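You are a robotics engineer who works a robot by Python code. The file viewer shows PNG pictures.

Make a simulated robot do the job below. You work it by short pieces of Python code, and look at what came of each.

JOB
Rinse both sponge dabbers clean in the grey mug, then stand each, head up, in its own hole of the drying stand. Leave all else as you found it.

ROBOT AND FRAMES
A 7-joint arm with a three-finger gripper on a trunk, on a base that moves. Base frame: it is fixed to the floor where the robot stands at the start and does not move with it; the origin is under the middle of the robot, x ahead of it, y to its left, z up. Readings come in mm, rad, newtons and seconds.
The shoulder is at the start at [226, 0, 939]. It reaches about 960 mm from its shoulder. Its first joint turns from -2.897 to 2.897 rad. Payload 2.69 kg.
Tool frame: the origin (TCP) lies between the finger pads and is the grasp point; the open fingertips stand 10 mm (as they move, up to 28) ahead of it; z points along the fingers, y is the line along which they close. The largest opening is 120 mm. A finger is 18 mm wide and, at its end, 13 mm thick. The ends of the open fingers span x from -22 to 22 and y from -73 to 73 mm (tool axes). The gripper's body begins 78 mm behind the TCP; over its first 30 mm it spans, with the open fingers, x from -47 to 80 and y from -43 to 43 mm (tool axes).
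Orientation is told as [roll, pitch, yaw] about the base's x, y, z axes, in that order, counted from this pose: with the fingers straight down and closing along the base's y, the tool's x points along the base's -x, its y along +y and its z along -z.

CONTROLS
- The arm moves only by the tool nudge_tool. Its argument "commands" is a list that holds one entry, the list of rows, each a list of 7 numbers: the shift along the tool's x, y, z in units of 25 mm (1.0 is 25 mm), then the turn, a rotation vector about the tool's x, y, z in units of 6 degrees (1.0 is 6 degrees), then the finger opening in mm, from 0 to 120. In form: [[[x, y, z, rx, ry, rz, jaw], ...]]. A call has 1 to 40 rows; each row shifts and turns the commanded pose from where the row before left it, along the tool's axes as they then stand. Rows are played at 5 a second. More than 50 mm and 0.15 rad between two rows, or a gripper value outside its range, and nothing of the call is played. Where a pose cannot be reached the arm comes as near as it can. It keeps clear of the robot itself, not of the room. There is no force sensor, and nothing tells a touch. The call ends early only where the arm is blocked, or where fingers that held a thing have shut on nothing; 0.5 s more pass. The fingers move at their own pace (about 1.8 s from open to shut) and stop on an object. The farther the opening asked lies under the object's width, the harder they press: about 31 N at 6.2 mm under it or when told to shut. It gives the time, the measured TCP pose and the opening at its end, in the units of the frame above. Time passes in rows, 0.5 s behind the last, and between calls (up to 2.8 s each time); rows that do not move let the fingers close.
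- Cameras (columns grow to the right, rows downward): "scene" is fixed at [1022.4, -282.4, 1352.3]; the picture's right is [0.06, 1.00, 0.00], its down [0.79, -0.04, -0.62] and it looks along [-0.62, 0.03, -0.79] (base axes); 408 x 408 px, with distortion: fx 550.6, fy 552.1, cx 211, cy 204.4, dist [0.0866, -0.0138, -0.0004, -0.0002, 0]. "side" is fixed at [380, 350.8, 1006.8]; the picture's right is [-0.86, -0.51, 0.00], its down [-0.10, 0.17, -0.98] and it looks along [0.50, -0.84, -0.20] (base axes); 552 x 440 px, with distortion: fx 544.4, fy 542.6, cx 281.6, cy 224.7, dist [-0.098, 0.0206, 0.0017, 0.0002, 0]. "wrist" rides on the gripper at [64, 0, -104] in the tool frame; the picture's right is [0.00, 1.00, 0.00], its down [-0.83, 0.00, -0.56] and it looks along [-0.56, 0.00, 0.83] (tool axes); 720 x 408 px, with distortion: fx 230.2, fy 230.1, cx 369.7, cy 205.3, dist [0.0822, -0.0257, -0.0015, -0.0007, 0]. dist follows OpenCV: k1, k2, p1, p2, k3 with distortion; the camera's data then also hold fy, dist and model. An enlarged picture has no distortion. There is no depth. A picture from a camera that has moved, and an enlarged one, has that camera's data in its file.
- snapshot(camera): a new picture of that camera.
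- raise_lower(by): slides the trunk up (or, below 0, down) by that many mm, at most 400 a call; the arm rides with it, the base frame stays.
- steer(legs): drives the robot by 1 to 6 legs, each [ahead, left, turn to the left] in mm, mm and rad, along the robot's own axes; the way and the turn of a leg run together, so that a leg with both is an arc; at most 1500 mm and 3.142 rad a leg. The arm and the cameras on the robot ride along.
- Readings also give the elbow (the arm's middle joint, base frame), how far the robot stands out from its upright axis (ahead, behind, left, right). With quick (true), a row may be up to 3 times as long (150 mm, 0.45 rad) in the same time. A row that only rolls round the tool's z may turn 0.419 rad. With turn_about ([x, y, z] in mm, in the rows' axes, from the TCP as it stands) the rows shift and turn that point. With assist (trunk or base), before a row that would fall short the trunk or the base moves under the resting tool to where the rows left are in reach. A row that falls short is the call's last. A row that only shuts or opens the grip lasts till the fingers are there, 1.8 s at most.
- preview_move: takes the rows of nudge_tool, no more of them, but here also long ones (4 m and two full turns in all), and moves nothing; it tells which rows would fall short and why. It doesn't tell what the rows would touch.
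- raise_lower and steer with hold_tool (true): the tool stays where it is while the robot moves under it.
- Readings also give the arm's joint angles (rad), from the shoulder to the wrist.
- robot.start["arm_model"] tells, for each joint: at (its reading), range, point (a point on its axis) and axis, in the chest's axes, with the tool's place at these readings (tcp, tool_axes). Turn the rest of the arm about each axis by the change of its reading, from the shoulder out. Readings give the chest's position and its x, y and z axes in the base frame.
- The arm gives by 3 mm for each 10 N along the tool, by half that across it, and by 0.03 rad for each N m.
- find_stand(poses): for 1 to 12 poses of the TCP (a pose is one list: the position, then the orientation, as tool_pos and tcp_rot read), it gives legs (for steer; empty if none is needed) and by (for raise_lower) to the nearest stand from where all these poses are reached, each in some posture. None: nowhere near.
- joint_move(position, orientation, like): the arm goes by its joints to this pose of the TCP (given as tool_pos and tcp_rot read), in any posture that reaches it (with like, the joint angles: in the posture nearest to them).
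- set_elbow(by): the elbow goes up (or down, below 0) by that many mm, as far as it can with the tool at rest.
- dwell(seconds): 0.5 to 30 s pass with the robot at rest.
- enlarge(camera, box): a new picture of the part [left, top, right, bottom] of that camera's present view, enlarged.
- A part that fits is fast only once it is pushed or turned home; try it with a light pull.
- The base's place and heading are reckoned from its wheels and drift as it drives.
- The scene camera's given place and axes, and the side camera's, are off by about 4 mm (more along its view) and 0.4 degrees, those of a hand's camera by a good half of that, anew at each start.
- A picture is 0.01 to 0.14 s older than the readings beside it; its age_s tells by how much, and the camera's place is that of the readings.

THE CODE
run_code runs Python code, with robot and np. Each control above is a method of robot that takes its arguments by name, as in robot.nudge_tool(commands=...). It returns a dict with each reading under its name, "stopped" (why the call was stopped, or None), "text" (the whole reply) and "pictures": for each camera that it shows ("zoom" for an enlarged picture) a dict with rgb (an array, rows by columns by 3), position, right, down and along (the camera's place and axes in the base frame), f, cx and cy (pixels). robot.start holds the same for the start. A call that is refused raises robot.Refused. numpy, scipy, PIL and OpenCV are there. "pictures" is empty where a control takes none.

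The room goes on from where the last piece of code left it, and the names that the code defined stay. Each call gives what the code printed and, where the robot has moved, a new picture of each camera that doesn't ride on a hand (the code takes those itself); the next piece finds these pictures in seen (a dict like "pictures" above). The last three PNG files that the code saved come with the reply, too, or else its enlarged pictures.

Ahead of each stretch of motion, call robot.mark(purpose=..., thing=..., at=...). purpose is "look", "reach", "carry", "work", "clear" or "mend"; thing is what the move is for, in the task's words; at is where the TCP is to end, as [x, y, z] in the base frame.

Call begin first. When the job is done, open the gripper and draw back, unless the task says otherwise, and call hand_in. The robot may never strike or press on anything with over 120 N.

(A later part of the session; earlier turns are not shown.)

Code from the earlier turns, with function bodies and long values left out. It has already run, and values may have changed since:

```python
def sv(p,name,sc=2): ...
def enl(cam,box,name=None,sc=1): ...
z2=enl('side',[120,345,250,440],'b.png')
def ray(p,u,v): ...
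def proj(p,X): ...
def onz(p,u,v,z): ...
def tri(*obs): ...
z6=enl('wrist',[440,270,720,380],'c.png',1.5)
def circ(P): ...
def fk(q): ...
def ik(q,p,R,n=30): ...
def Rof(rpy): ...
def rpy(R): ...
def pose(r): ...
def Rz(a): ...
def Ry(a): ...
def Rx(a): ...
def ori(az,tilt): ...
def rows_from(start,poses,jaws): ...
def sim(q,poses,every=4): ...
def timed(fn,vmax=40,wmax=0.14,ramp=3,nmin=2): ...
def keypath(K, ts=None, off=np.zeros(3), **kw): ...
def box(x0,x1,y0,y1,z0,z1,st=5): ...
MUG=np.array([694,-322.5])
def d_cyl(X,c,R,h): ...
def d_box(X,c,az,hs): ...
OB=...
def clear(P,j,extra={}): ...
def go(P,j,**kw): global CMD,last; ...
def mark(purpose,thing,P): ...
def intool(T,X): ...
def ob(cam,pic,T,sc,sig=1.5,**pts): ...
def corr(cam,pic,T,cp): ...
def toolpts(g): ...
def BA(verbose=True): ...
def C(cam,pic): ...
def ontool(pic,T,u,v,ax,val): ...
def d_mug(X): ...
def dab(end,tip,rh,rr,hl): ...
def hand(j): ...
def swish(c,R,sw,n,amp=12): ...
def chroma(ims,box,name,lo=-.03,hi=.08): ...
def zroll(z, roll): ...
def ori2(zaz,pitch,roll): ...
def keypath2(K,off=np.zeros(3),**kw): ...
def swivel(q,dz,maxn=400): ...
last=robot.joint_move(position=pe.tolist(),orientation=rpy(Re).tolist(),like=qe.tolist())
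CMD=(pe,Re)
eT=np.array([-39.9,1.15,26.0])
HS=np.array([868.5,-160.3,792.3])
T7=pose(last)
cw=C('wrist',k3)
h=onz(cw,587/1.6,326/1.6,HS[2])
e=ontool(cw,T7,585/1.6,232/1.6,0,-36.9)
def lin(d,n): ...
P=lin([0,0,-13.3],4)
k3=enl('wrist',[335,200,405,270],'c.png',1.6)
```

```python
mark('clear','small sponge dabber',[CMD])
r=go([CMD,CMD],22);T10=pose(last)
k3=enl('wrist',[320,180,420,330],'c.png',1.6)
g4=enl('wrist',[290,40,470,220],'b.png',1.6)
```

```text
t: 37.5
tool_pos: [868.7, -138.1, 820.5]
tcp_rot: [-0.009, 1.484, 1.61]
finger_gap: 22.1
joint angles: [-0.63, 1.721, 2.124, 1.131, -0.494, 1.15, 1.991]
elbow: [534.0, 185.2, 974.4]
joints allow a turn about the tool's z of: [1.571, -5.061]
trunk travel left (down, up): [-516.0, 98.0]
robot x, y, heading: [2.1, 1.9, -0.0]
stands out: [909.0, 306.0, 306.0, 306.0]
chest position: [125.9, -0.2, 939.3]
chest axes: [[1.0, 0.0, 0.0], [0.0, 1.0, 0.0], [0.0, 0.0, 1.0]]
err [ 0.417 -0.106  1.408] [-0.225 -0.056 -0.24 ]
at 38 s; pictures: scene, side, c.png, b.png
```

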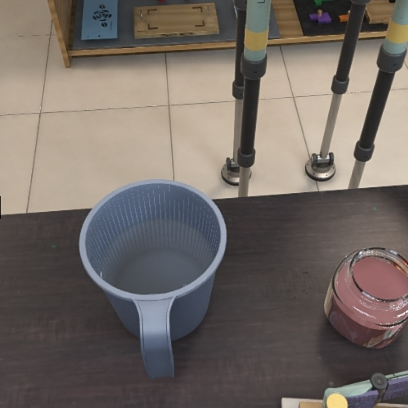

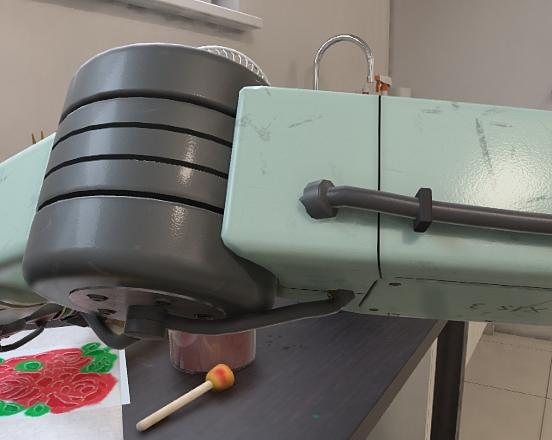

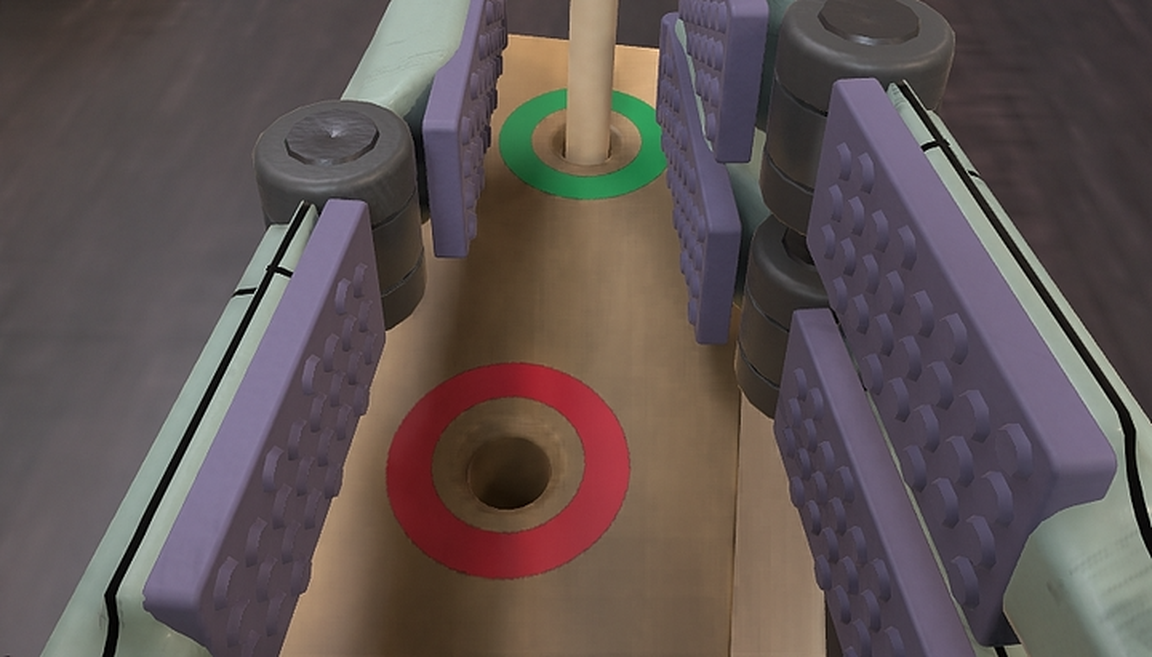

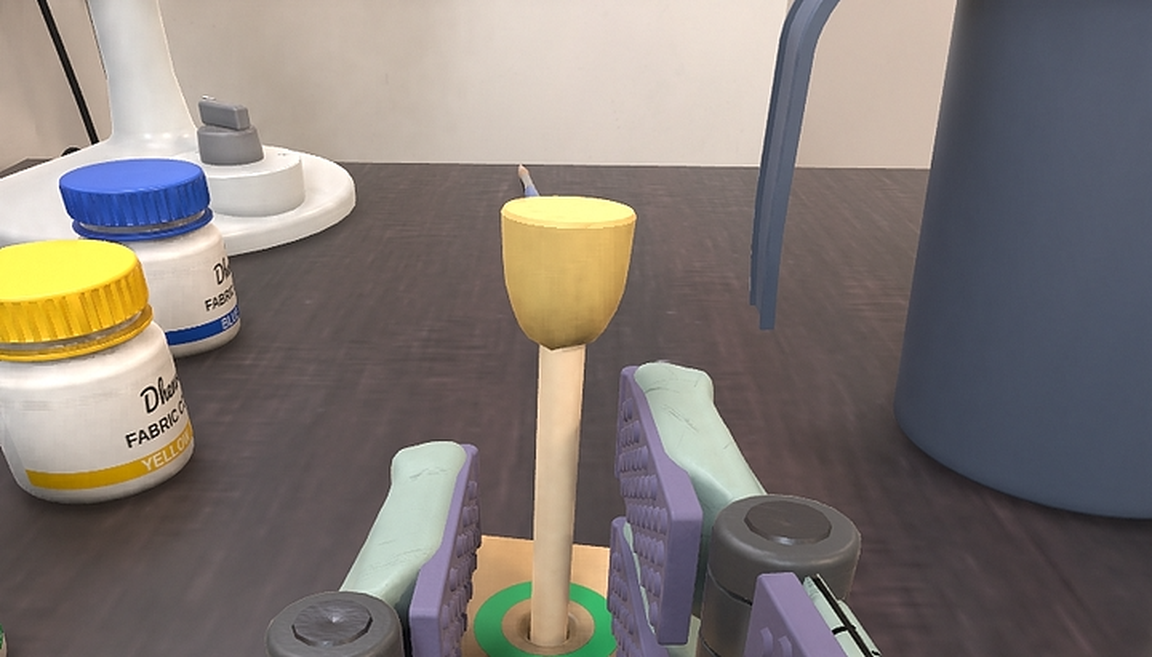

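```python
cw=C('wrist',k3)
cb=circ([onz(cw,u/1.6,v/1.6,HS[2]) for u,v in [(386,470),(420,397),(515,362),(600,397),(630,462),(595,543),(503,577),(418,545)]]);print('big',cb)
csm=circ([onz(cw,u/1.6,v/1.6,HS[2]) for u,v in [(499,143),(522,106),(563,89),(640,100),(660,170),(630,191),(585,199),(525,184)]]);print('small',csm)
print('bighole',circ([onz(cw,u/1.6,v/1.6,HS[2]-3) for u,v in [(468,472),(480,447),(510,436),(540,447),(551,472)]]))
HB=np.r_[HS[:2]+cb[0]-csm[0],HS[2]];print(HB)
cz=C('side',z2)
print('big end',onz(cz,79,371,754.5),'neck',onz(cz,384,183,761),'tip',onz(cz,455,138,763))
print(tri((cz,79,371),(C('wrist',z6),858/1.5,231/1.5)),tri((cz,425,155),(C('wrist',z6),650/1.5,228/1.5)))
OB['smalldab']=lambda X:np.minimum(d_cyl(X,HS[:2],5,863),np.hypot(np.maximum(np.linalg.norm(X[:,:2]-HS[:2],axis=1)-12,0),X[:,2]-np.clip(X[:,2],845,863)))
qn=np.array(last['joint angles'])
P=keypath([[*CMD[0],273,-84.8],[867,-108,825,273,-84.3],[850,-60,875,272,-72],[730,20,880,264,-15],[686,26,830,262,0]],vmax=30)
print(len(P),clear(P,22));q=sim(qn,P,3)
```

```text
big (array([ 874.038, -104.778]), np.float64(13.448975372186917), np.float64(0.12806999051538748))
small (array([ 868.205, -160.28 ]), np.float64(13.154311608895428), np.float64(0.10886376241772708))
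bighole (array([ 874.086, -105.124]), np.float64(4.719829587099905), np.float64(0.04303898842217244))
[ 874.333 -104.798  792.3  ]
big end [690.678  66.387 754.5  ] neck [678.682 -15.147 761.   ] tip [675.499 -37.622 763.   ]
(array([690.888,  66.003, 753.844]), [0.38, 0.38]) (array([677.96 , -29.453, 761.57 ]), [0.12, 0.12])
16 {'mug': (151.0, 'f2', 0), 'mughandle': (148.9, 'f2', 0), 'jar': (36.8, 'f2', 9), 'table': (31.1, 'dark', 0), 'stand': (2.6, 'f2', 0), 'pots': (65.8, 'body', 0), 'smalldab': (4.8, 'f2', 0)}
0 [-0.64   1.723  2.127  1.13  -0.492  1.158  1.99 ] elb [531. 190. 975.] wr [856. 103. 841.] 
3 [-0.714  1.863  2.161  1.153 -0.447  1.23   1.904] elb [ 510.  207. 1024.] wr [848. 154. 907.] 
6 [-0.747  2.142  2.271  1.265 -0.277  1.252  1.799] elb [ 475.  194. 1114.] wr [ 821.  168. 1011.] 
9 [-0.731  2.406  2.368  1.448 -0.078  1.208  1.744] elb [ 436.  155. 1189.] wr [ 780.  132. 1078.] LIM
12 [-0.656  2.665  2.453  1.719  0.15   1.072  1.635] elb [ 390.   98. 1246.] wr [ 720.   61. 1102.] LIM
15 [-0.573  2.721  2.515  1.894  0.305  0.923  1.511] elb [ 383.   76. 1256.] wr [ 686.   26. 1065.] LIM
at 38 s; pictures: none, as the robot has not moved
```

```python
P=keypath([[*CMD[0],273,-84.8],[867,-108,825,273,-84.3],[850,-60,875,272,-72],[730,22,878,264,-15],[685.4,28,822,261.6,0]],vmax=28,wmax=0.12)
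print(len(P),clear(P,22));print([p.round() for p,_ in P[:5]])
print(robot.preview_move(commands=[rows_from(CMD,P,22)])['text'])
```

```text
18 {'mug': (150.6, 'f2', 0), 'mughandle': (148.4, 'f2', 0), 'jar': (36.5, 'f2', 10), 'table': (31.0, 'dark', 0), 'stand': (2.5, 'f2', 0), 'pots': (65.7, 'body', 0), 'smalldab': (4.8, 'f2', 0)}
[array([ 868., -132.,  820.]), array([ 868., -117.,  822.]), array([865., -96., 834.]), array([860., -79., 854.]), array([852., -63., 874.])]
every row is in reach
at 38 s; pictures: scene, side
```

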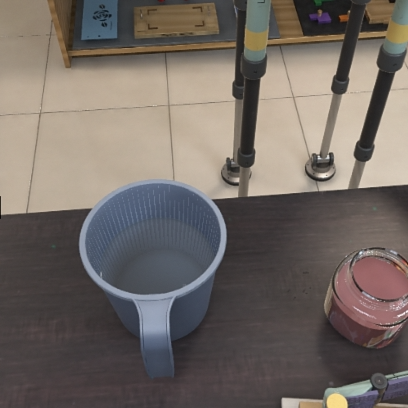

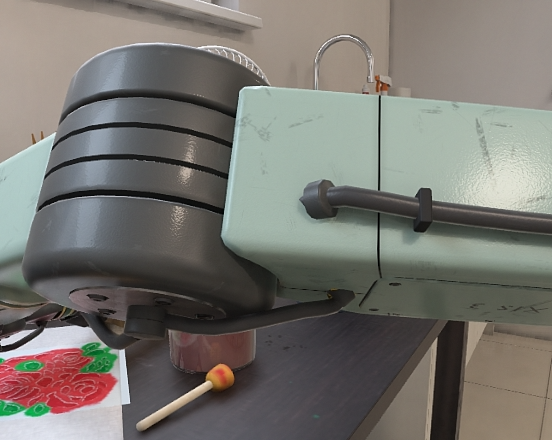

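```python
P=keypath([[*CMD[0],273,-84.8],[867,-110,830,273,-84],[850,-60,877,272,-72],[730,22,880,264,-15],[685.4,28,822,261.6,0]],vmax=28,wmax=0.12)
print(len(P),clear(P,22))
mark('reach','big sponge dabber',P)
r=go(P,22);T11=pose(last)
m1=enl('side',[110,270,270,440],'a.png',2)
m3=enl('wrist',[290,30,470,210],'c.png',1.6)
```

```text
18 {'mug': (150.1, 'f2', 0), 'mughandle': (148.2, 'f2', 0), 'jar': (38.1, 'f2', 10), 'table': (32.4, 'dark', 0), 'stand': (3.8, 'f2', 0), 'pots': (65.7, 'body', 0), 'smalldab': (4.2, 'f2', 0)}
t: 41.5
tool_pos: [685.6, 28.4, 822.6]
tcp_rot: [-0.002, 0.002, 1.428]
finger_gap: 22.1
joint angles: [-1.065, 2.037, 1.583, 1.904, 1.127, 1.41, 0.913]
elbow: [412.2, 264.9, 1100.7]
joints allow a turn about the tool's z of: [2.094, -3.84]
trunk travel left (down, up): [-516.0, 98.0]
robot x, y, heading: [2.1, 1.9, -0.0]
stands out: [736.0, 306.0, 343.0, 306.0]
chest position: [125.9, -0.2, 939.2]
chest axes: [[1.0, 0.0, 0.0], [0.0, 1.0, 0.0], [0.0, 0.0, 1.0]]
err [0.2 0.4 0.6] [-0.13  -0.097  0.218]
at 42 s; pictures: scene, side, a.png, c.png
```

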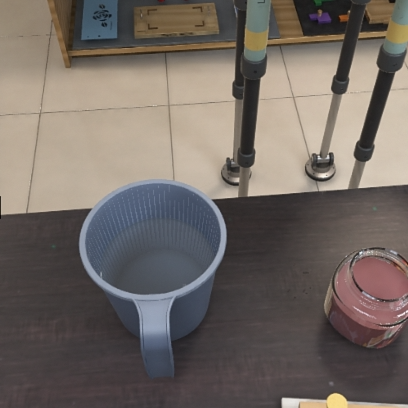

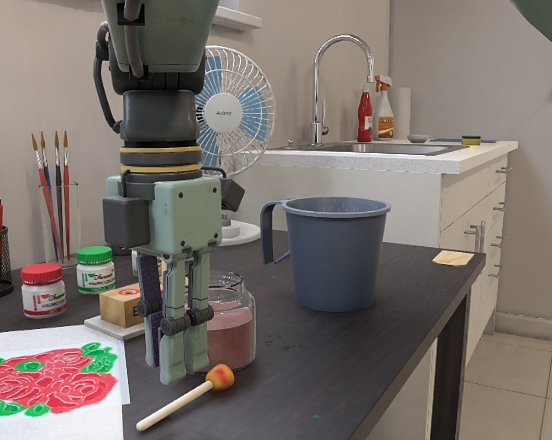

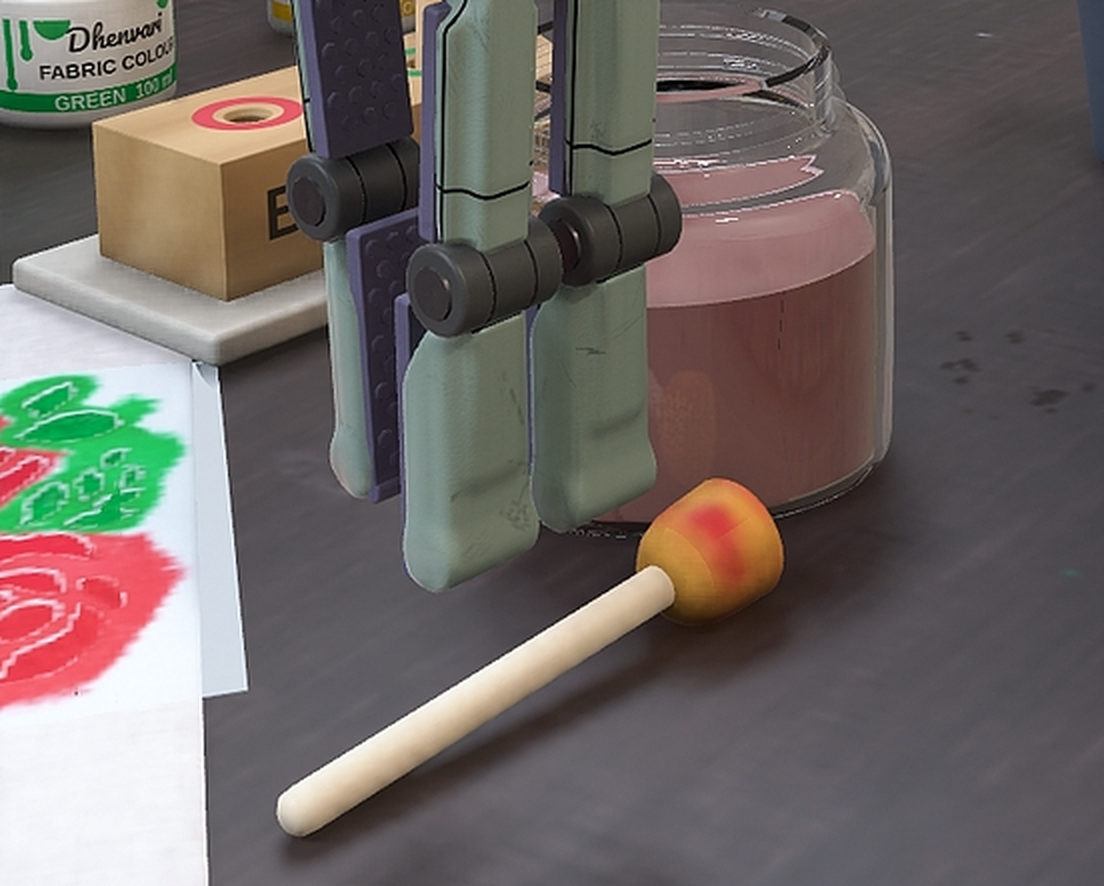

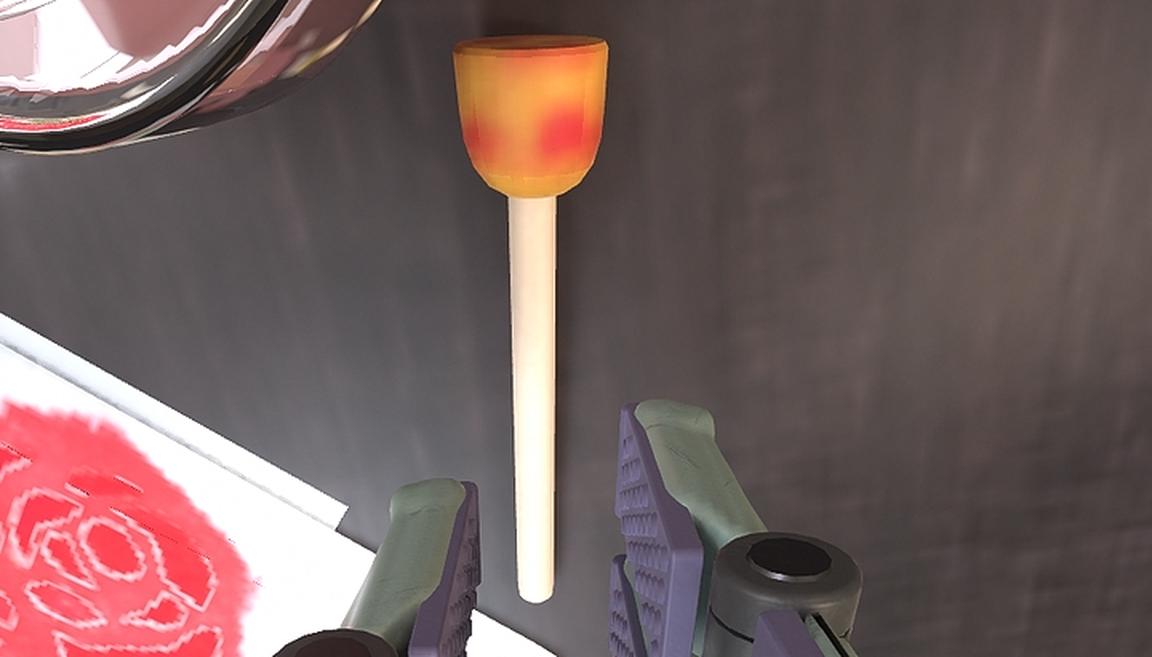

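```python
cw=C('wrist',m3);cs=C('side',m1)
e=tri((cw,536/1.6,587/1.6),(cs,302/2,811/2));n=tri((cw,532/1.6,192/1.6),(cs,655/2,587/2));print(e,n,onz(cw,531/1.6,44/1.6,762.5))
print(intool(T11,e[0]),intool(T11,n[0]),[intool(T11,onz(cw,u/1.6,v/1.6,z)) for u,v,z in [(536,587,754.3),(532,192,761),(531,44,762.5)]])
print('cloth',[intool(T11,onz(cw,u/1.6,v/1.6,750)) for u,v in [(349,507),(375,555),(555,655)]])
print('mid',ontool(cw,T11,620/1.6,410/1.6,2,28),ontool(cw,T11,477/1.6,487/1.6,2,28))
```

```text
(array([691.629,  62.134, 752.764]), [0.08, 0.08]) (array([681.307, -17.807, 758.916]), [0.47, 0.47]) [678.106 -38.594 762.5  ]
[-34.389  -1.028  69.769] [46.22  -2.199 63.781] [array([-33.433,  -0.967,  68.235]), array([46.79 , -1.845, 61.698]), array([67.258, -1.996, 60.239])]
cloth [array([-16.159, -41.813,  72.652]), array([-27.917, -37.303,  72.619]), array([-54.9  ,   3.676,  72.483])]
mid [21.097 11.882 28.   ] [  8.382 -10.253  28.   ]
at 42 s; pictures: none, as the robot has not moved
```

```python
g=T11[0]+T11[1]@np.array([2,-2.4,0]);g[2]=778.5;print(g)
P=keypath([[*CMD[0],261.6,0],[*g[:2],798,262.3,0],[*g,262.3,0]],vmax=13)
print(len(P),clear(P,18))
mark('reach','big sponge dabber',P)
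r=go(P+[P[-1]]*3,[18]*(len(P)+1)+[0,0]);T12=pose(last)
m1=enl('side',[120,330,250,440],'a.png',2)
m3=enl('wrist',[290,25,470,205],'c.png',1.6);before_big=m3
```

```text
[687.691  26.079 778.5  ]
6 {'mug': (190.1, 'cam', 3), 'mughandle': (261.2, 'cam', 5), 'jar': (30.0, 'cam', 5), 'table': (1.5, 'f2', 5), 'stand': (160.7, 'body', 5), 'pots': (254.3, 'body', 5), 'smalldab': (194.7, 'cam', 5)}
t: 44.2
tool_pos: [686.5, 26.6, 778.8]
tcp_rot: [0.001, 0.002, 1.438]
finger_gap: 8.2
joint angles: [-1.042, 1.874, 1.581, 1.934, 1.288, 1.454, 0.833]
elbow: [432.0, 280.5, 1044.1]
joints allow a turn about the tool's z of: [2.094, -3.84]
trunk travel left (down, up): [-516.0, 98.0]
robot x, y, heading: [2.1, 1.9, -0.0]
stands out: [737.0, 306.0, 354.0, 306.0]
chest position: [125.9, -0.2, 939.0]
chest axes: [[1.0, 0.0, 0.0], [0.0, 1.0, 0.0], [0.0, 0.0, 1.0]]
err [-1.191  0.521  0.3  ] [-0.106  0.072  0.091]
at 44 s; pictures: scene, side, a.png, c.png
```

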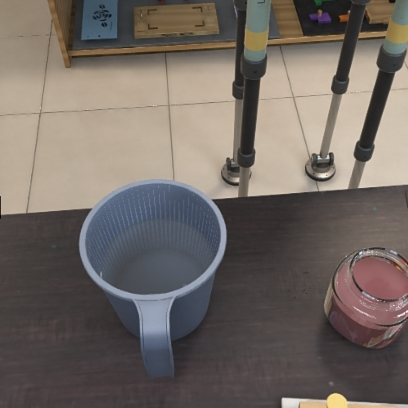

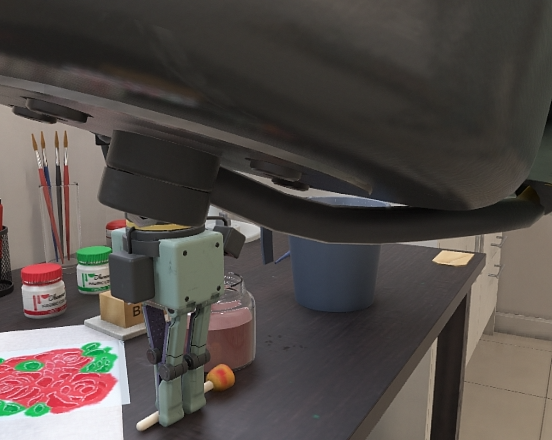

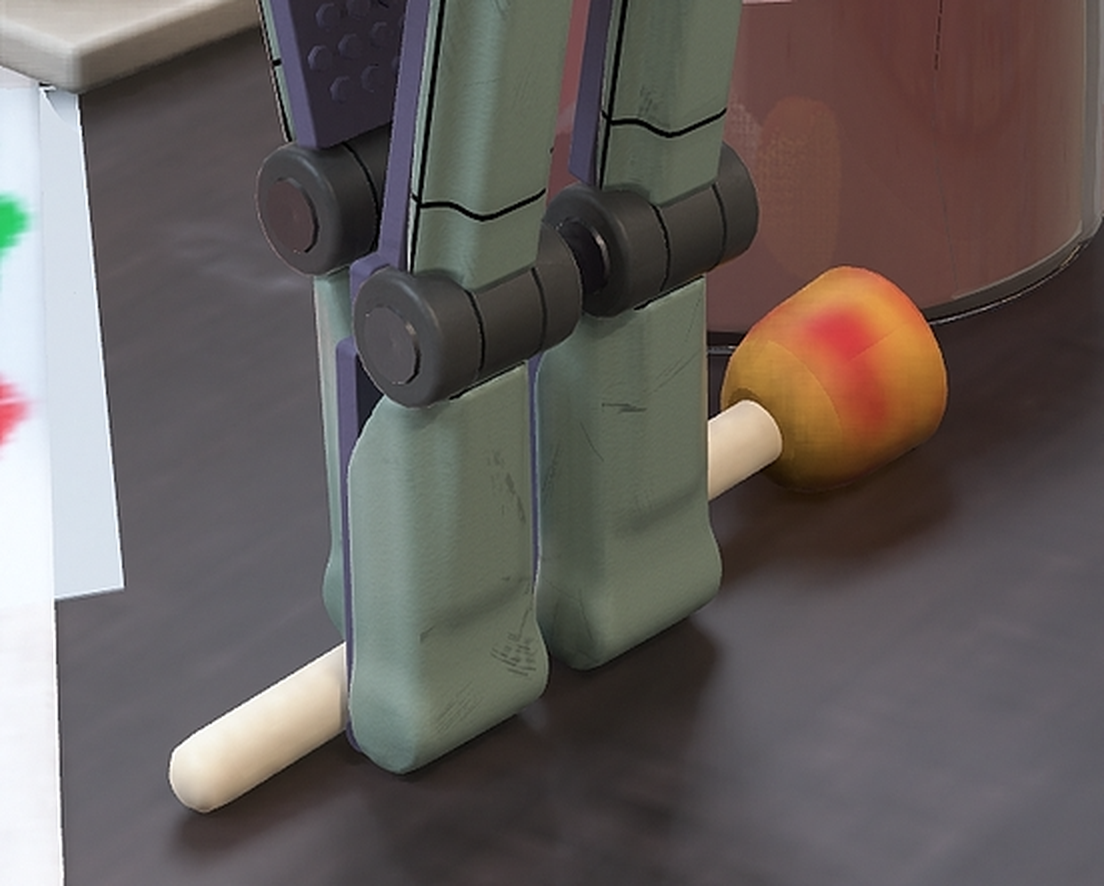

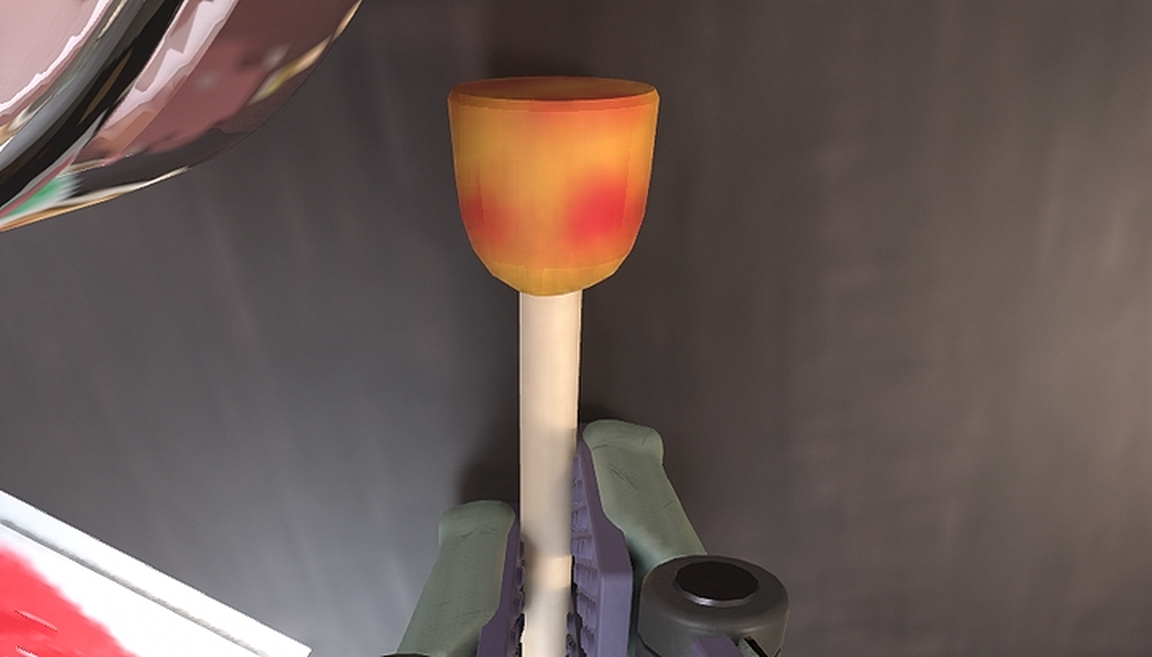

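```python
cs=C('side',m1);print([ontool(cs,T12,u/2,v/2,1,0.5) for u,v in [(202,778),(755,430)]],ontool(C('wrist',m3),T12,553/1.6,88/1.6,2,16.3))
DB=dab([-39.5,0,25.5],[65.5,0,16.3],4.1,12.6,21)
H=hand(8.2);ALL=np.vstack(list(H.values())+list(DB.values()))
AZ=185;fw=-Rz(AZ)[:,0];sw=Rz(AZ)[:,1]
for phi in (37,41):
    R=ori(AZ,phi);X=ALL@R.T
    lo=(H['f2']@R.T)[:,2].min();hz=(DB['head']@R.T)[:,2]
    z=827.5-hz.max()
    print('phi',phi,'tcp z',round(z,1),'finger low',(z+lo).round(1))
    ss=np.arange(-15,26,5);print('     ',*[f'{a:4d}' for a in ss])
    for f in range(-4,9,2):
        print(f'{f:5d}',*[f'{d_mug(X+np.r_[MUG,z]+fw*f+sw*a).min():4.0f}' for a in ss])
qn=np.array(last['joint angles'])
c0=np.r_[MUG,864]+fw*2+sw*5
P=keypath([[*CMD[0],262.3,0],[678,24,840,260,0],[672,-40,920,245,7],[685,-210,976,205,27],[*c0[:2]+[0,8],958,187,35],[*c0[:2],905,AZ,38],[*c0,AZ,39]],vmax=33)
print(len(P),clear(P,8.2,DB));q=sim(qn,P,3)
print([clear([p],8.2,DB)['mug'][0] for p in P])
print(robot.preview_move(commands=[rows_from(CMD,P,0)])['text'])
```

```text
[array([-37.354,   0.5  ,  25.403]), array([44.171,  0.5  , 19.194])] [64.725  1.133 16.3  ]
phi 37 tcp z 863.1 finger low 828.3
       -15  -10   -5    0    5   10   15   20   25
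   -4    2    3    6    8    8    7    5    3   -0
   -2    2    5    7    9   10    9    7    4    1
    0    3    6    8   11   12   10    8    6    3
    2    4    7   10   12   14   12   10    8    4
    4    6    8   11   13   13   12   11    9    6
    6    7   10   11   11   11   10    9    7    5
    8    7    8    9    9    9    8    7    6    3
phi 41 tcp z 865.3 finger low 830.5
       -15  -10   -5    0    5   10   15   20   25
   -4    0    1    4    6    7    9    8    5    2
   -2    1    3    5    7    9   10    9    7    4
    0    1    4    6    8   10   11   11    9    5
    2    3    5    8    9   11   13   13   10    6
    4    4    6    9   11   13   13   12   10    7
    6    5    8   10   12   12   11   10    8    6
    8    6    9   10   10   10    9    8    6    4
20 {'mug': (12.5, 'p2', 19), 'mughandle': (18.2, 'handle', 18), 'jar': (10.0, 'head', 0), 'table': (6.4, 'handle', 0), 'stand': (165.1, 'body', 0), 'pots': (257.1, 'body', 0), 'smalldab': (166.6, 'handle', 11)}
0 [-1.044  1.883  1.57   1.928  1.277  1.464  0.837] elb [ 429.  278. 1050.] wr [ 686.   26. 1021.] 
3 [-1.053  1.973  1.427  1.897  1.155  1.578  0.914] elb [ 419.  269. 1085.] wr [ 675.   13. 1099.] 
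6 [-0.865  2.1    1.355  1.846  1.134  1.691  1.026] elb [ 451.  211. 1127.] wr [ 655.  -86. 1161.] 
9 [-0.632  2.192  1.359  1.803  1.236  1.728  1.213] elb [ 479.  142. 1155.] wr [ 619. -190. 1188.] LIM
12 [-0.401  2.223  1.422  1.772  1.396  1.668  1.381] elb [ 500.   78. 1162.] wr [ 582. -274. 1182.] LIM
15 [-0.194  2.19   1.54   1.744  1.578  1.554  1.465] elb [ 520.   22. 1149.] wr [ 561. -338. 1142.] LIM
18 [-0.159  2.117  1.673  1.869  1.74   1.47   1.316] elb [ 537.   14. 1123.] wr [ 551. -341. 1055.] 
19 [-0.155  2.109  1.686  1.876  1.754  1.464  1.303] elb [ 539.   13. 1120.] wr [ 550. -341. 1047.] 
[190.1, 190.0, 192.0, 191.3, 180.5, 159.0, 136.7, 116.3, 98.1, 80.6, 63.2, 45.4, 30.8, 24.9, 28.0, 28.0, 20.6, 17.8, 16.1, 12.5]
every row is in reach
at 44 s; pictures: scene, side
```

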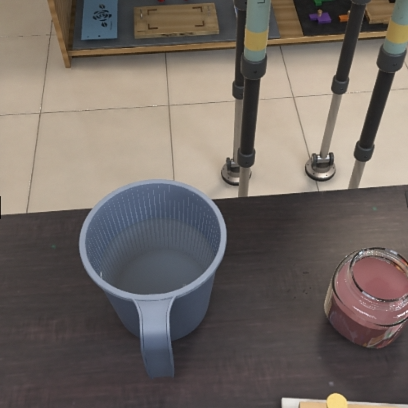

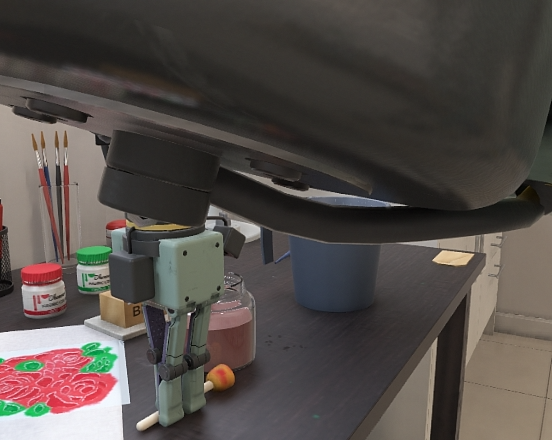

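```python
DB=dab([-41,0,25.7],[65,0,16.8],4.1,12.6,21)
c0=np.r_[MUG,865]+fw*3+sw*6
P=keypath([[*CMD[0],262.3,0],[676,26,840,260,0],[670,-40,922,245,7],[685,-210,978,205,27],[*c0[:2]+[0,8],960,187,35],[*c0[:2],905,AZ,38],[*c0,AZ,39]],vmax=32)
print(len(P),clear(P,8.2,DB),[clear([p],8.2,DB)['jar'][0] for p in P[:9]]);assert clear(P,8.2,DB)['mug'][0]>11
mark('carry','big sponge dabber to the grey mug',P)
r=go(P,0);T13=pose(last)
g2=enl('scene',[70,150,250,330],'b.png',2.4)
W13=robot.snapshot(camera='wrist')['pictures']['wrist'];sv(W13,'c.png',1.6)
```

```text
21 {'mug': (13.1, 'handle', 20), 'mughandle': (15.8, 'handle', 19), 'jar': (10.5, 'head', 0), 'table': (5.7, 'handle', 0), 'stand': (165.1, 'body', 0), 'pots': (257.2, 'body', 0), 'smalldab': (167.1, 'handle', 11)} [10.5, 13.3, 18.0, 25.6, 35.7, 48.3, 58.1, 71.2, 85.0]
t: 48.9
tool_pos: [698.9, -327.8, 865.4]
tcp_rot: [-0.001, -0.677, 0.086]
finger_gap: 8.2
joint angles: [-0.164, 1.936, 1.55, 1.868, 1.878, 1.632, 1.354]
elbow: [562.4, 19.4, 1066.2]
joints allow a turn about the tool's z of: [1.571, -4.538]
trunk travel left (down, up): [-516.0, 98.0]
robot x, y, heading: [2.1, 1.9, -0.0]
stands out: [733.0, 306.0, 306.0, 384.0]
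chest position: [125.9, -0.2, 939.2]
chest axes: [[1.0, 0.0, 0.0], [0.0, 1.0, 0.0], [0.0, 0.0, 1.0]]
err [-0.112  0.916  0.4  ] [-0.063  0.206 -0.109]
at 49 s; pictures: scene, side, b.png, c.png
```

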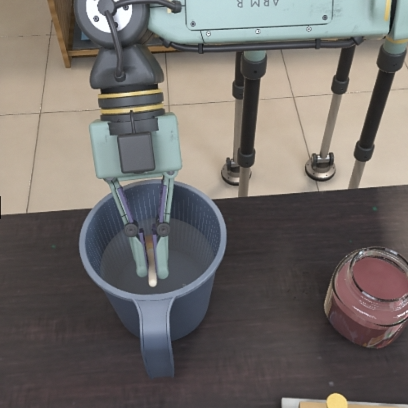

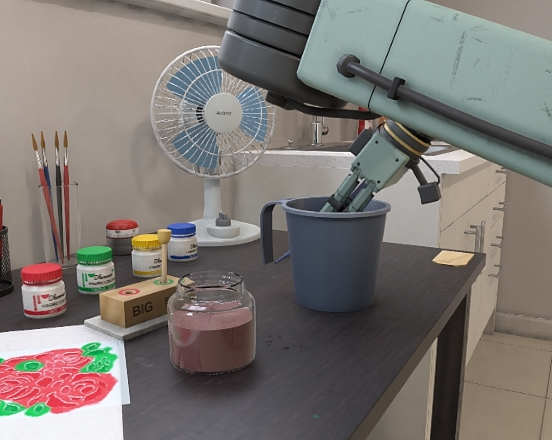

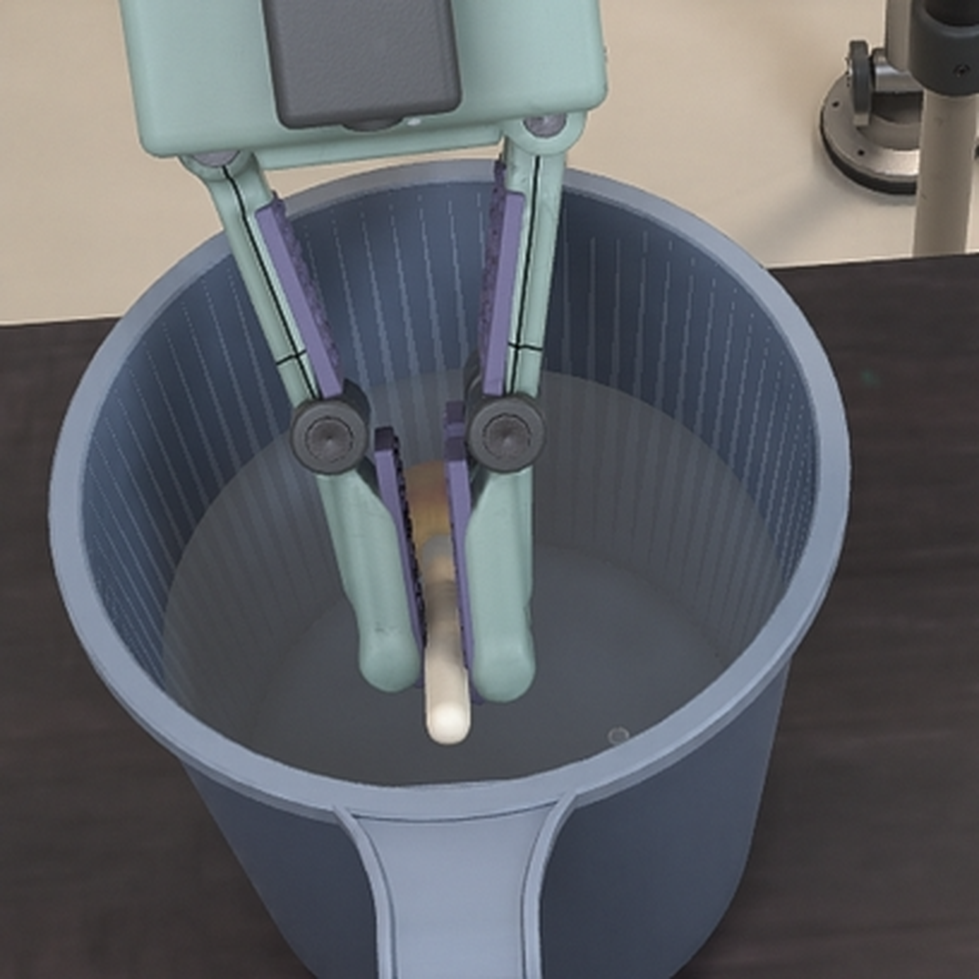

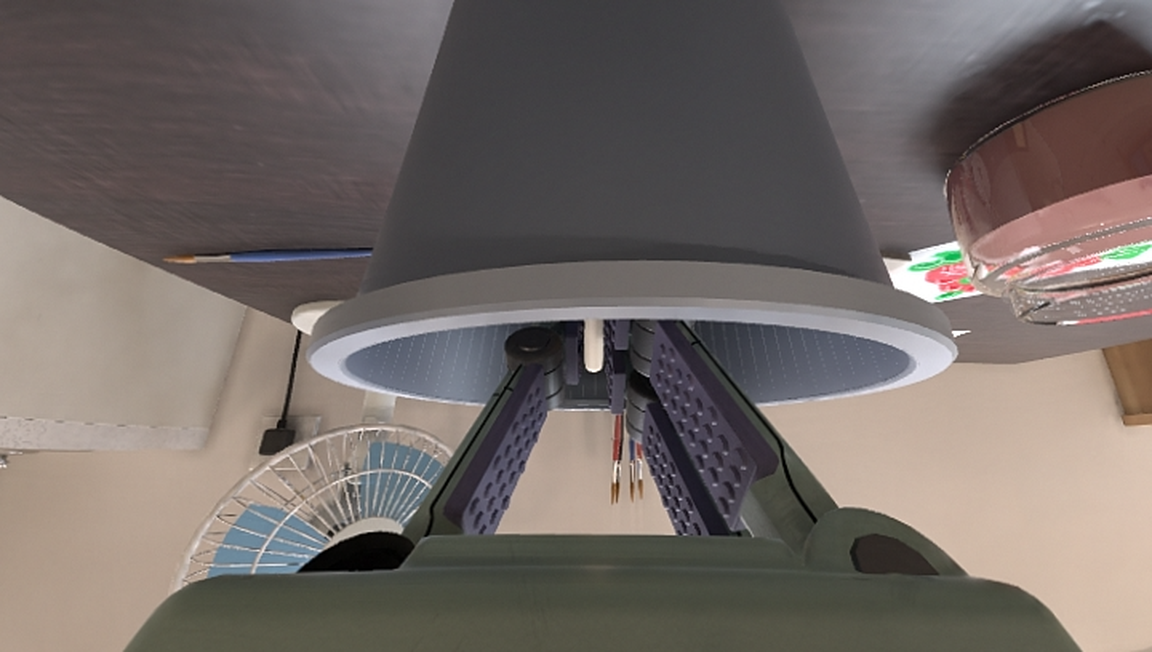

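```python
h0=enl('scene',[116,210,184,278],'a.png',2)
P=swish(c0+sw*0.5,ori(AZ,39),sw,10,11.5)
print(clear(P[:4],8.2,DB))
mark('work','rinse big sponge dabber in the grey mug',P)
r=go(P,0)
h1=enl('scene',[116,210,184,278],'b.png',2)
```

```text
{'mug': (9.7, 'p2', 2), 'mughandle': (14.8, 'handle', 0), 'jar': (171.0, 'f2', 2), 'table': (50.6, 'head', 0), 'stand': (170.6, 'f2', 2), 'pots': (282.9, 'handle', 2), 'smalldab': (181.0, 'handle', 2)}
t: 57.3
tool_pos: [698.2, -329.6, 864.2]
tcp_rot: [0.0, -0.677, 0.086]
finger_gap: 8.2
joint angles: [-0.161, 1.936, 1.555, 1.869, 1.878, 1.632, 1.347]
elbow: [563.2, 21.4, 1066.6]
joints allow a turn about the tool's z of: [1.571, -4.538]
trunk travel left (down, up): [-516.0, 98.0]
robot x, y, heading: [2.1, 1.9, -0.0]
stands out: [732.0, 306.0, 306.0, 386.0]
chest position: [125.7, 0.5, 940.0]
chest axes: [[1.0, -0.0001, 0.0], [0.0001, 1.0, 0.0001], [0.0, -0.0001, 1.0]]
err [-0.855 -0.386 -0.8  ] [-0.018  0.21  -0.073]
at 57 s; pictures: scene, side, a.png, b.png
```

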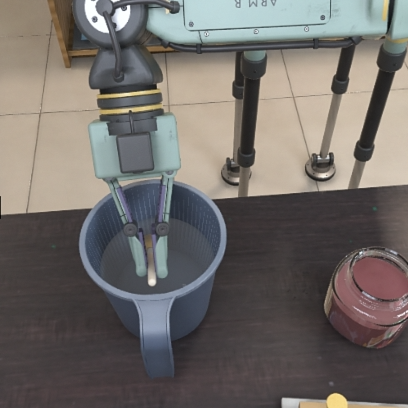

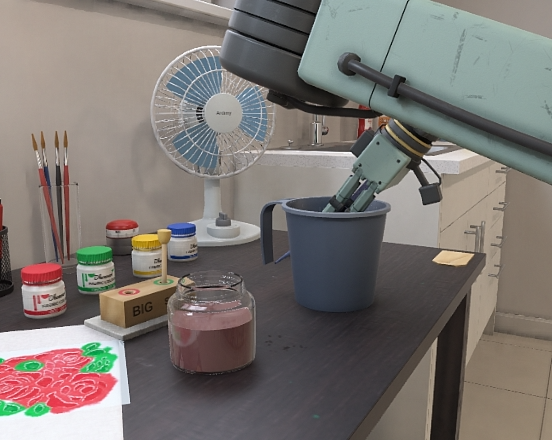

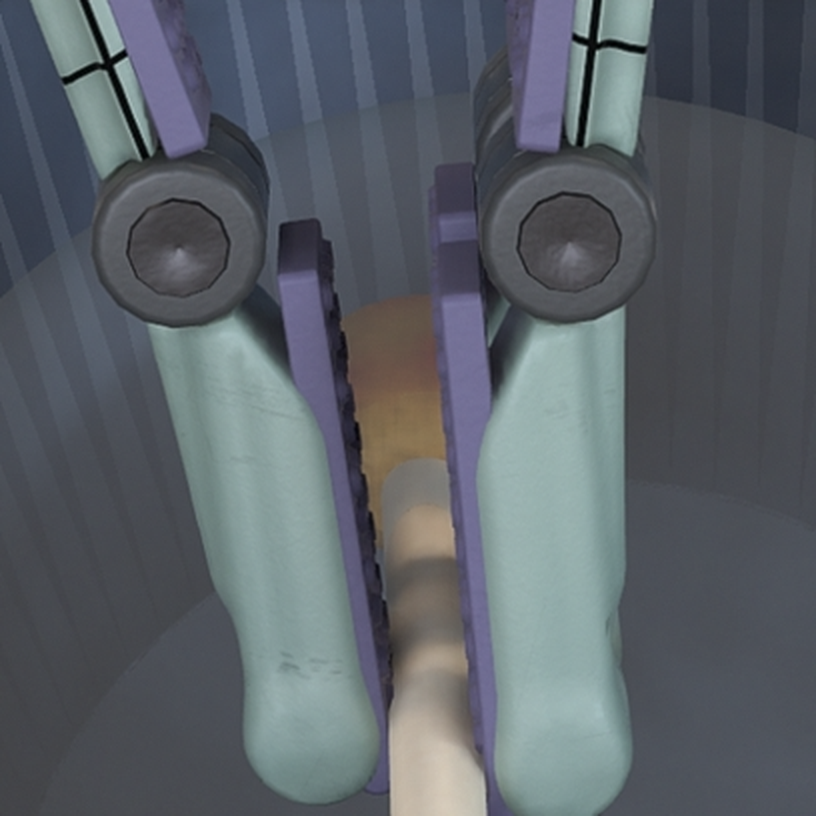

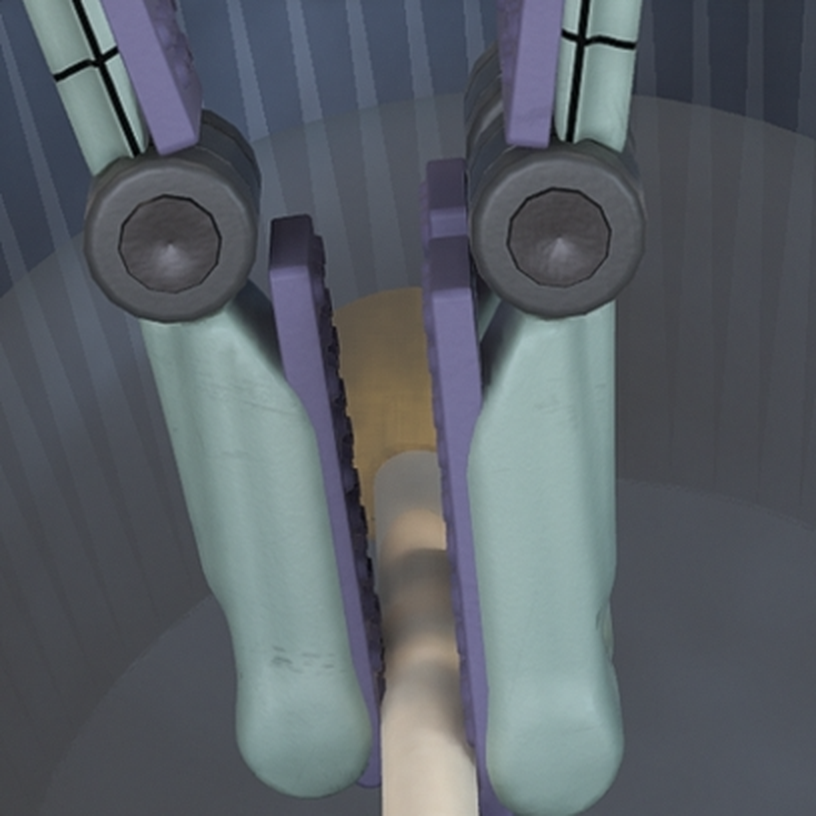

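```python
P=swish(c0+sw*0.5,ori(AZ,39),sw,4,11.5)
mark('work','rinse big sponge dabber in the grey mug',P)
r=go(P,0)
h2=enl('scene',[116,210,184,278])
chroma([h0,h1,h2],[150,135,240,270],'a.png',0,.12)
P=keypath([[*CMD[0],AZ,39],[*c0[:2],905,AZ,38],[*c0[:2],965,AZ,33]],vmax=25)
print(len(P),clear(P,8.2,DB));assert clear(P,8.2,DB)['mug'][0]>10
mark('carry','big sponge dabber out of the grey mug',P)
r=go(P,0);T14=pose(last)
m3=enl('wrist',[290,25,470,205],'c.png',1.6)
m1=enl('side',[300,135,392,210],'b.png',1.6)
```

```text
t: 60.9
tool_pos: [699.0, -329.6, 866.5]
tcp_rot: [0.0, -0.677, 0.086]
finger_gap: 8.2
joint angles: [-0.161, 1.932, 1.545, 1.862, 1.88, 1.639, 1.358]
elbow: [563.5, 16.4, 1067.8]
joints allow a turn about the tool's z of: [1.571, -4.538]
trunk travel left (down, up): [-516.0, 98.0]
robot x, y, heading: [2.1, 1.9, -0.0]
stands out: [734.0, 306.0, 306.0, 385.0]
chest position: [126.9, 0.1, 938.7]
chest axes: [[1.0, -0.0001, -0.0001], [0.0001, 1.0, 0.0001], [0.0001, -0.0001, 1.0]]
err [-0.055 -0.386  1.5  ] [-0.018  0.21  -0.073]
[0.079 0.083 0.086 0.094 0.106] 1106
[0.067 0.073 0.077 0.078 0.081] 1559
[0.066 0.074 0.077 0.079 0.081] 1687
7 {'mug': (13.7, 'handle', 0), 'mughandle': (15.8, 'handle', 0), 'jar': (183.0, 'f2', 0), 'table': (55.9, 'head', 0), 'stand': (179.7, 'f2', 0), 'pots': (288.3, 'handle', 0), 'smalldab': (189.6, 'handle', 0)}
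t: 62.6
tool_pos: [699.4, -330.4, 965.6]
tcp_rot: [0.001, -0.575, 0.086]
finger_gap: 8.2
joint angles: [-0.157, 2.033, 1.389, 1.674, 1.67, 1.723, 1.55]
elbow: [544.4, 12.5, 1104.6]
joints allow a turn about the tool's z of: [1.396, -4.538]
trunk travel left (down, up): [-516.0, 98.0]
robot x, y, heading: [2.1, 1.9, -0.0]
stands out: [732.0, 306.0, 306.0, 380.0]
chest position: [126.9, 0.2, 938.7]
chest axes: [[1.0, 0.0, 0.0], [0.0, 1.0, -0.0001], [0.0, 0.0001, 1.0]]
err [ 0.388 -1.684  0.6  ] [ 0.043  0.059 -0.041]
at 63 s; pictures: scene, side, a.png, c.png, b.png
```

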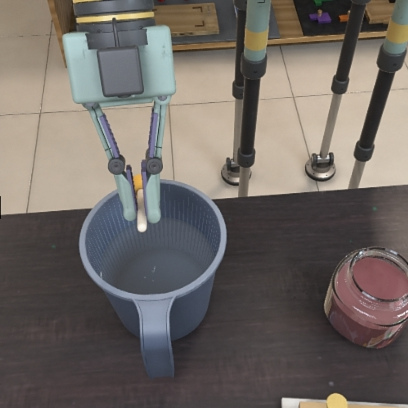

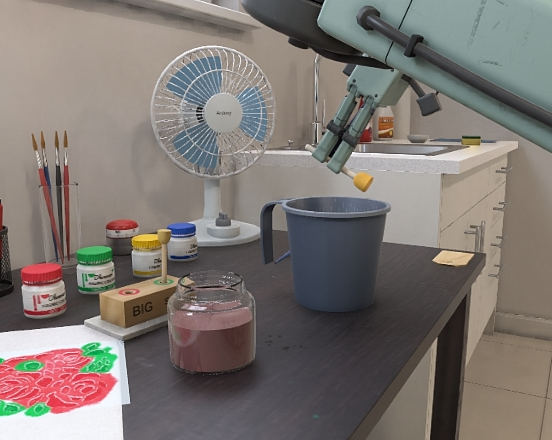

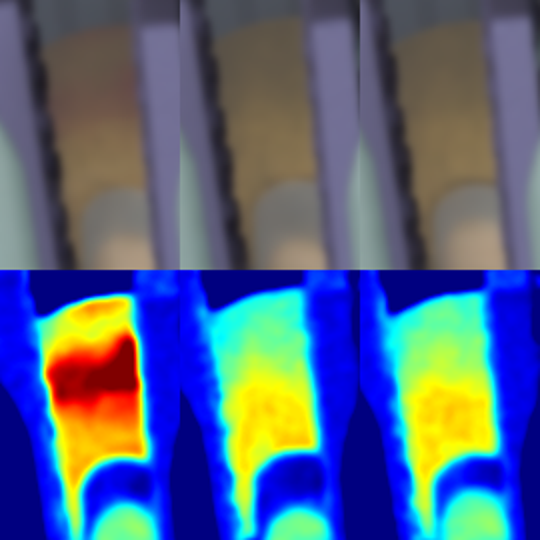

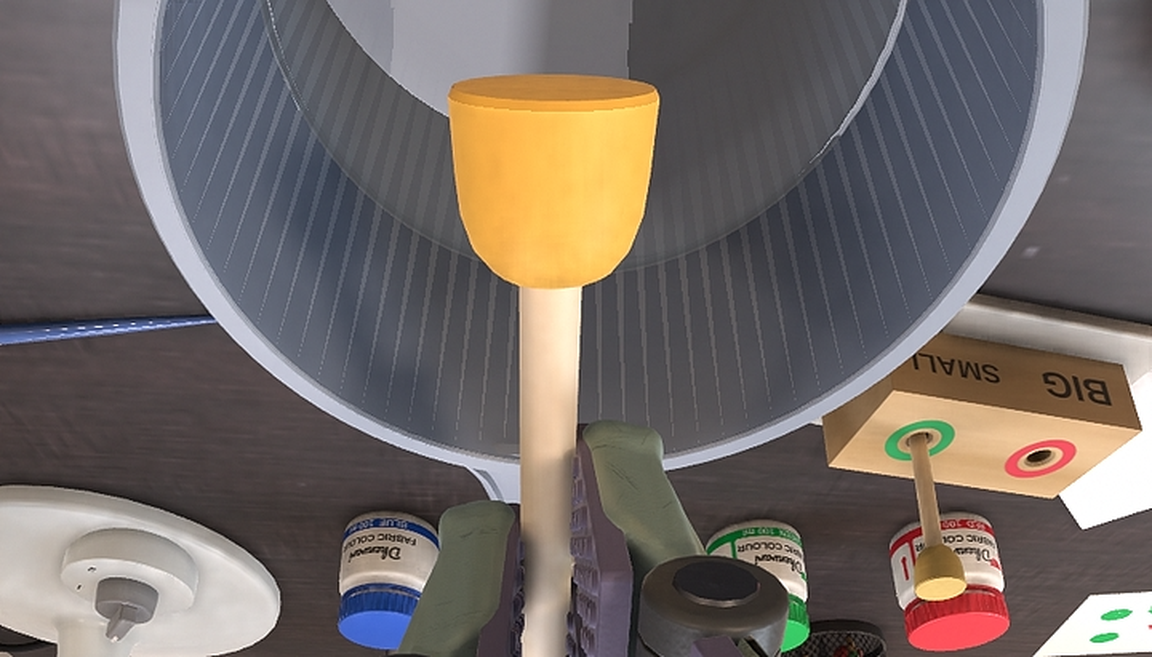

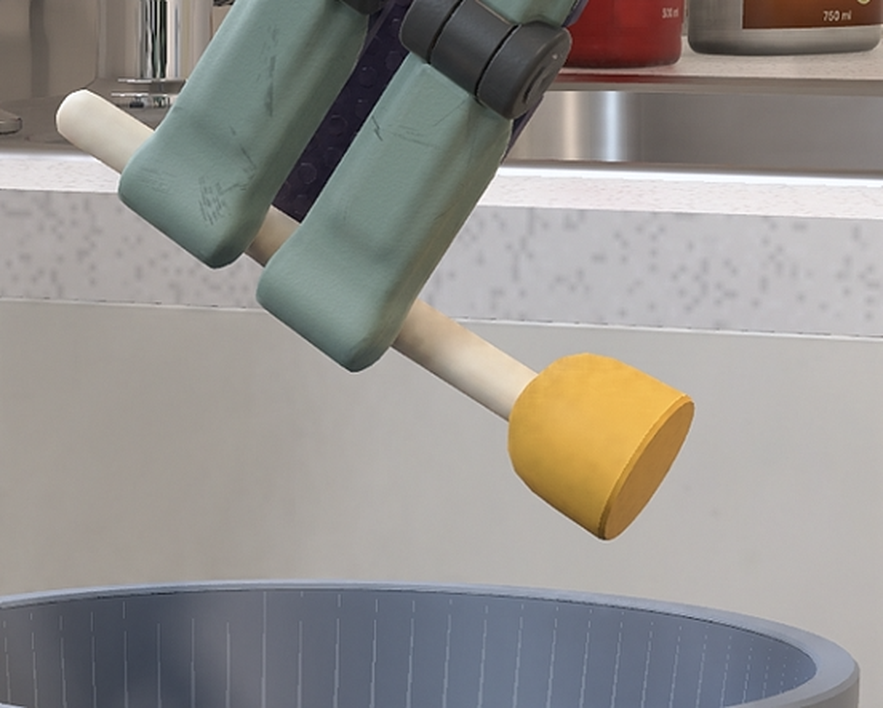

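```python
cs=C('side',m1);a=[ontool(cs,T14,u/1.6,v/1.6,1,0.8) for u,v in [(83,116),(523,395),(649,468)]];print(a,np.degrees(np.arctan2(a[0][2]-a[2][2],a[2][0]-a[0][0])))
t=tri((cs,649/1.6,468/1.6),(C('wrist',m3),553/1.6,88/1.6));print(intool(T14,t[0]),t[1])
chest=np.array(last['chest position']);qn=np.array(last['joint angles'])
eB=np.array([-41,1,26.5])
for az in (268,272):
    Re=ori2(az,6,0);pf=HB+[0,0,-15]-Re@eB;print(az,pf,clear([(pf,Re)],22))
Re=ori2(272,6,0)
for zz in (930,960):
  pe=np.array([pf[0],pf[1]+3,zz]);qe=ik([-0.66,2.0,2.25,1.1,-0.7,1.3,1.95],pe,Re);print(qe,fk(qe)[2][3])
  Pj=[fk(qn+(qe-qn)*t)[:2] for t in np.linspace(0,1,21)];print(clear(Pj,8.2,DB),[p.round() for p,_ in Pj[::4]])
  sim(qe,keypath2([[*pe,272,6,0],[*pf,272,6,0]]),10)
```

```text
[array([-36.515,   0.8  ,  23.697]), array([42.948,  0.8  , 18.052]), array([64.283,  0.8  , 15.678])] 4.5485251956994475
[64.684  0.758 15.677] [0.4, 0.4]
268 [876.103 -82.777 820.845] {'mug': (191.6, 'f2', 0), 'mughandle': (199.2, 'f2', 0), 'jar': (69.8, 'k2', 0), 'table': (33.6, 'dark', 0), 'stand': (3.4, 'f2', 0), 'pots': (60.2, 'k1', 0), 'smalldab': (37.3, 'f2', 0)}
272 [874.562 -82.707 820.845] {'mug': (190.6, 'f2', 0), 'mughandle': (197.7, 'f2', 0), 'jar': (67.0, 'k2', 0), 'table': (33.6, 'dark', 0), 'stand': (3.4, 'f2', 0), 'pots': (63.0, 'k1', 0), 'smalldab': (36.6, 'f2', 0)}
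[-0.63   1.956  2.273  1.053 -0.684  1.362  1.898] [ 519.179  180.171 1052.965]
{'mug': (-1.2, 'f2', 4), 'mughandle': (27.9, 'handle', 2), 'jar': (44.6, 'k2', 15), 'table': (52.0, 'handle', 10), 'stand': (73.0, 'handle', 18), 'pots': (119.4, 'handle', 20), 'smalldab': (24.4, 'handle', 19)} [array([ 701., -330.,  965.]), array([ 689., -272.,  880.]), array([ 676., -239.,  849.]), array([ 702., -219.,  858.]), array([ 776., -177.,  890.]), array([875., -80., 930.])]
0 [-0.629  1.946  2.276  1.055 -0.681  1.359  1.908] elb [ 520.  181. 1049.] wr [866. 154. 947.] 
5 [-0.599  1.783  2.323  1.015 -0.64   1.339  2.033] elb [536. 180. 991.] wr [866. 151. 845.] 
[-0.632  1.997  2.261  1.044 -0.695  1.374  1.854] [ 514.895  177.492 1067.148]
{'mug': (-1.2, 'head', 3), 'mughandle': (29.4, 'handle', 2), 'jar': (58.7, 'k2', 14), 'table': (62.2, 'handle', 9), 'stand': (91.4, 'handle', 17), 'pots': (139.4, 'handle', 20), 'smalldab': (39.2, 'handle', 18)} [array([ 701., -330.,  965.]), array([ 689., -272.,  885.]), array([ 677., -239.,  857.]), array([ 703., -219.,  872.]), array([ 777., -177.,  910.]), array([875., -80., 960.])]
0 [-0.632  1.988  2.263  1.047 -0.693  1.37   1.865] elb [ 516.  178. 1064.] wr [866. 154. 977.] 
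6 [-0.599  1.783  2.323  1.015 -0.64   1.339  2.033] elb [536. 180. 991.] wr [866. 151. 845.]
at 63 s; pictures: none, as the robot has not moved
```

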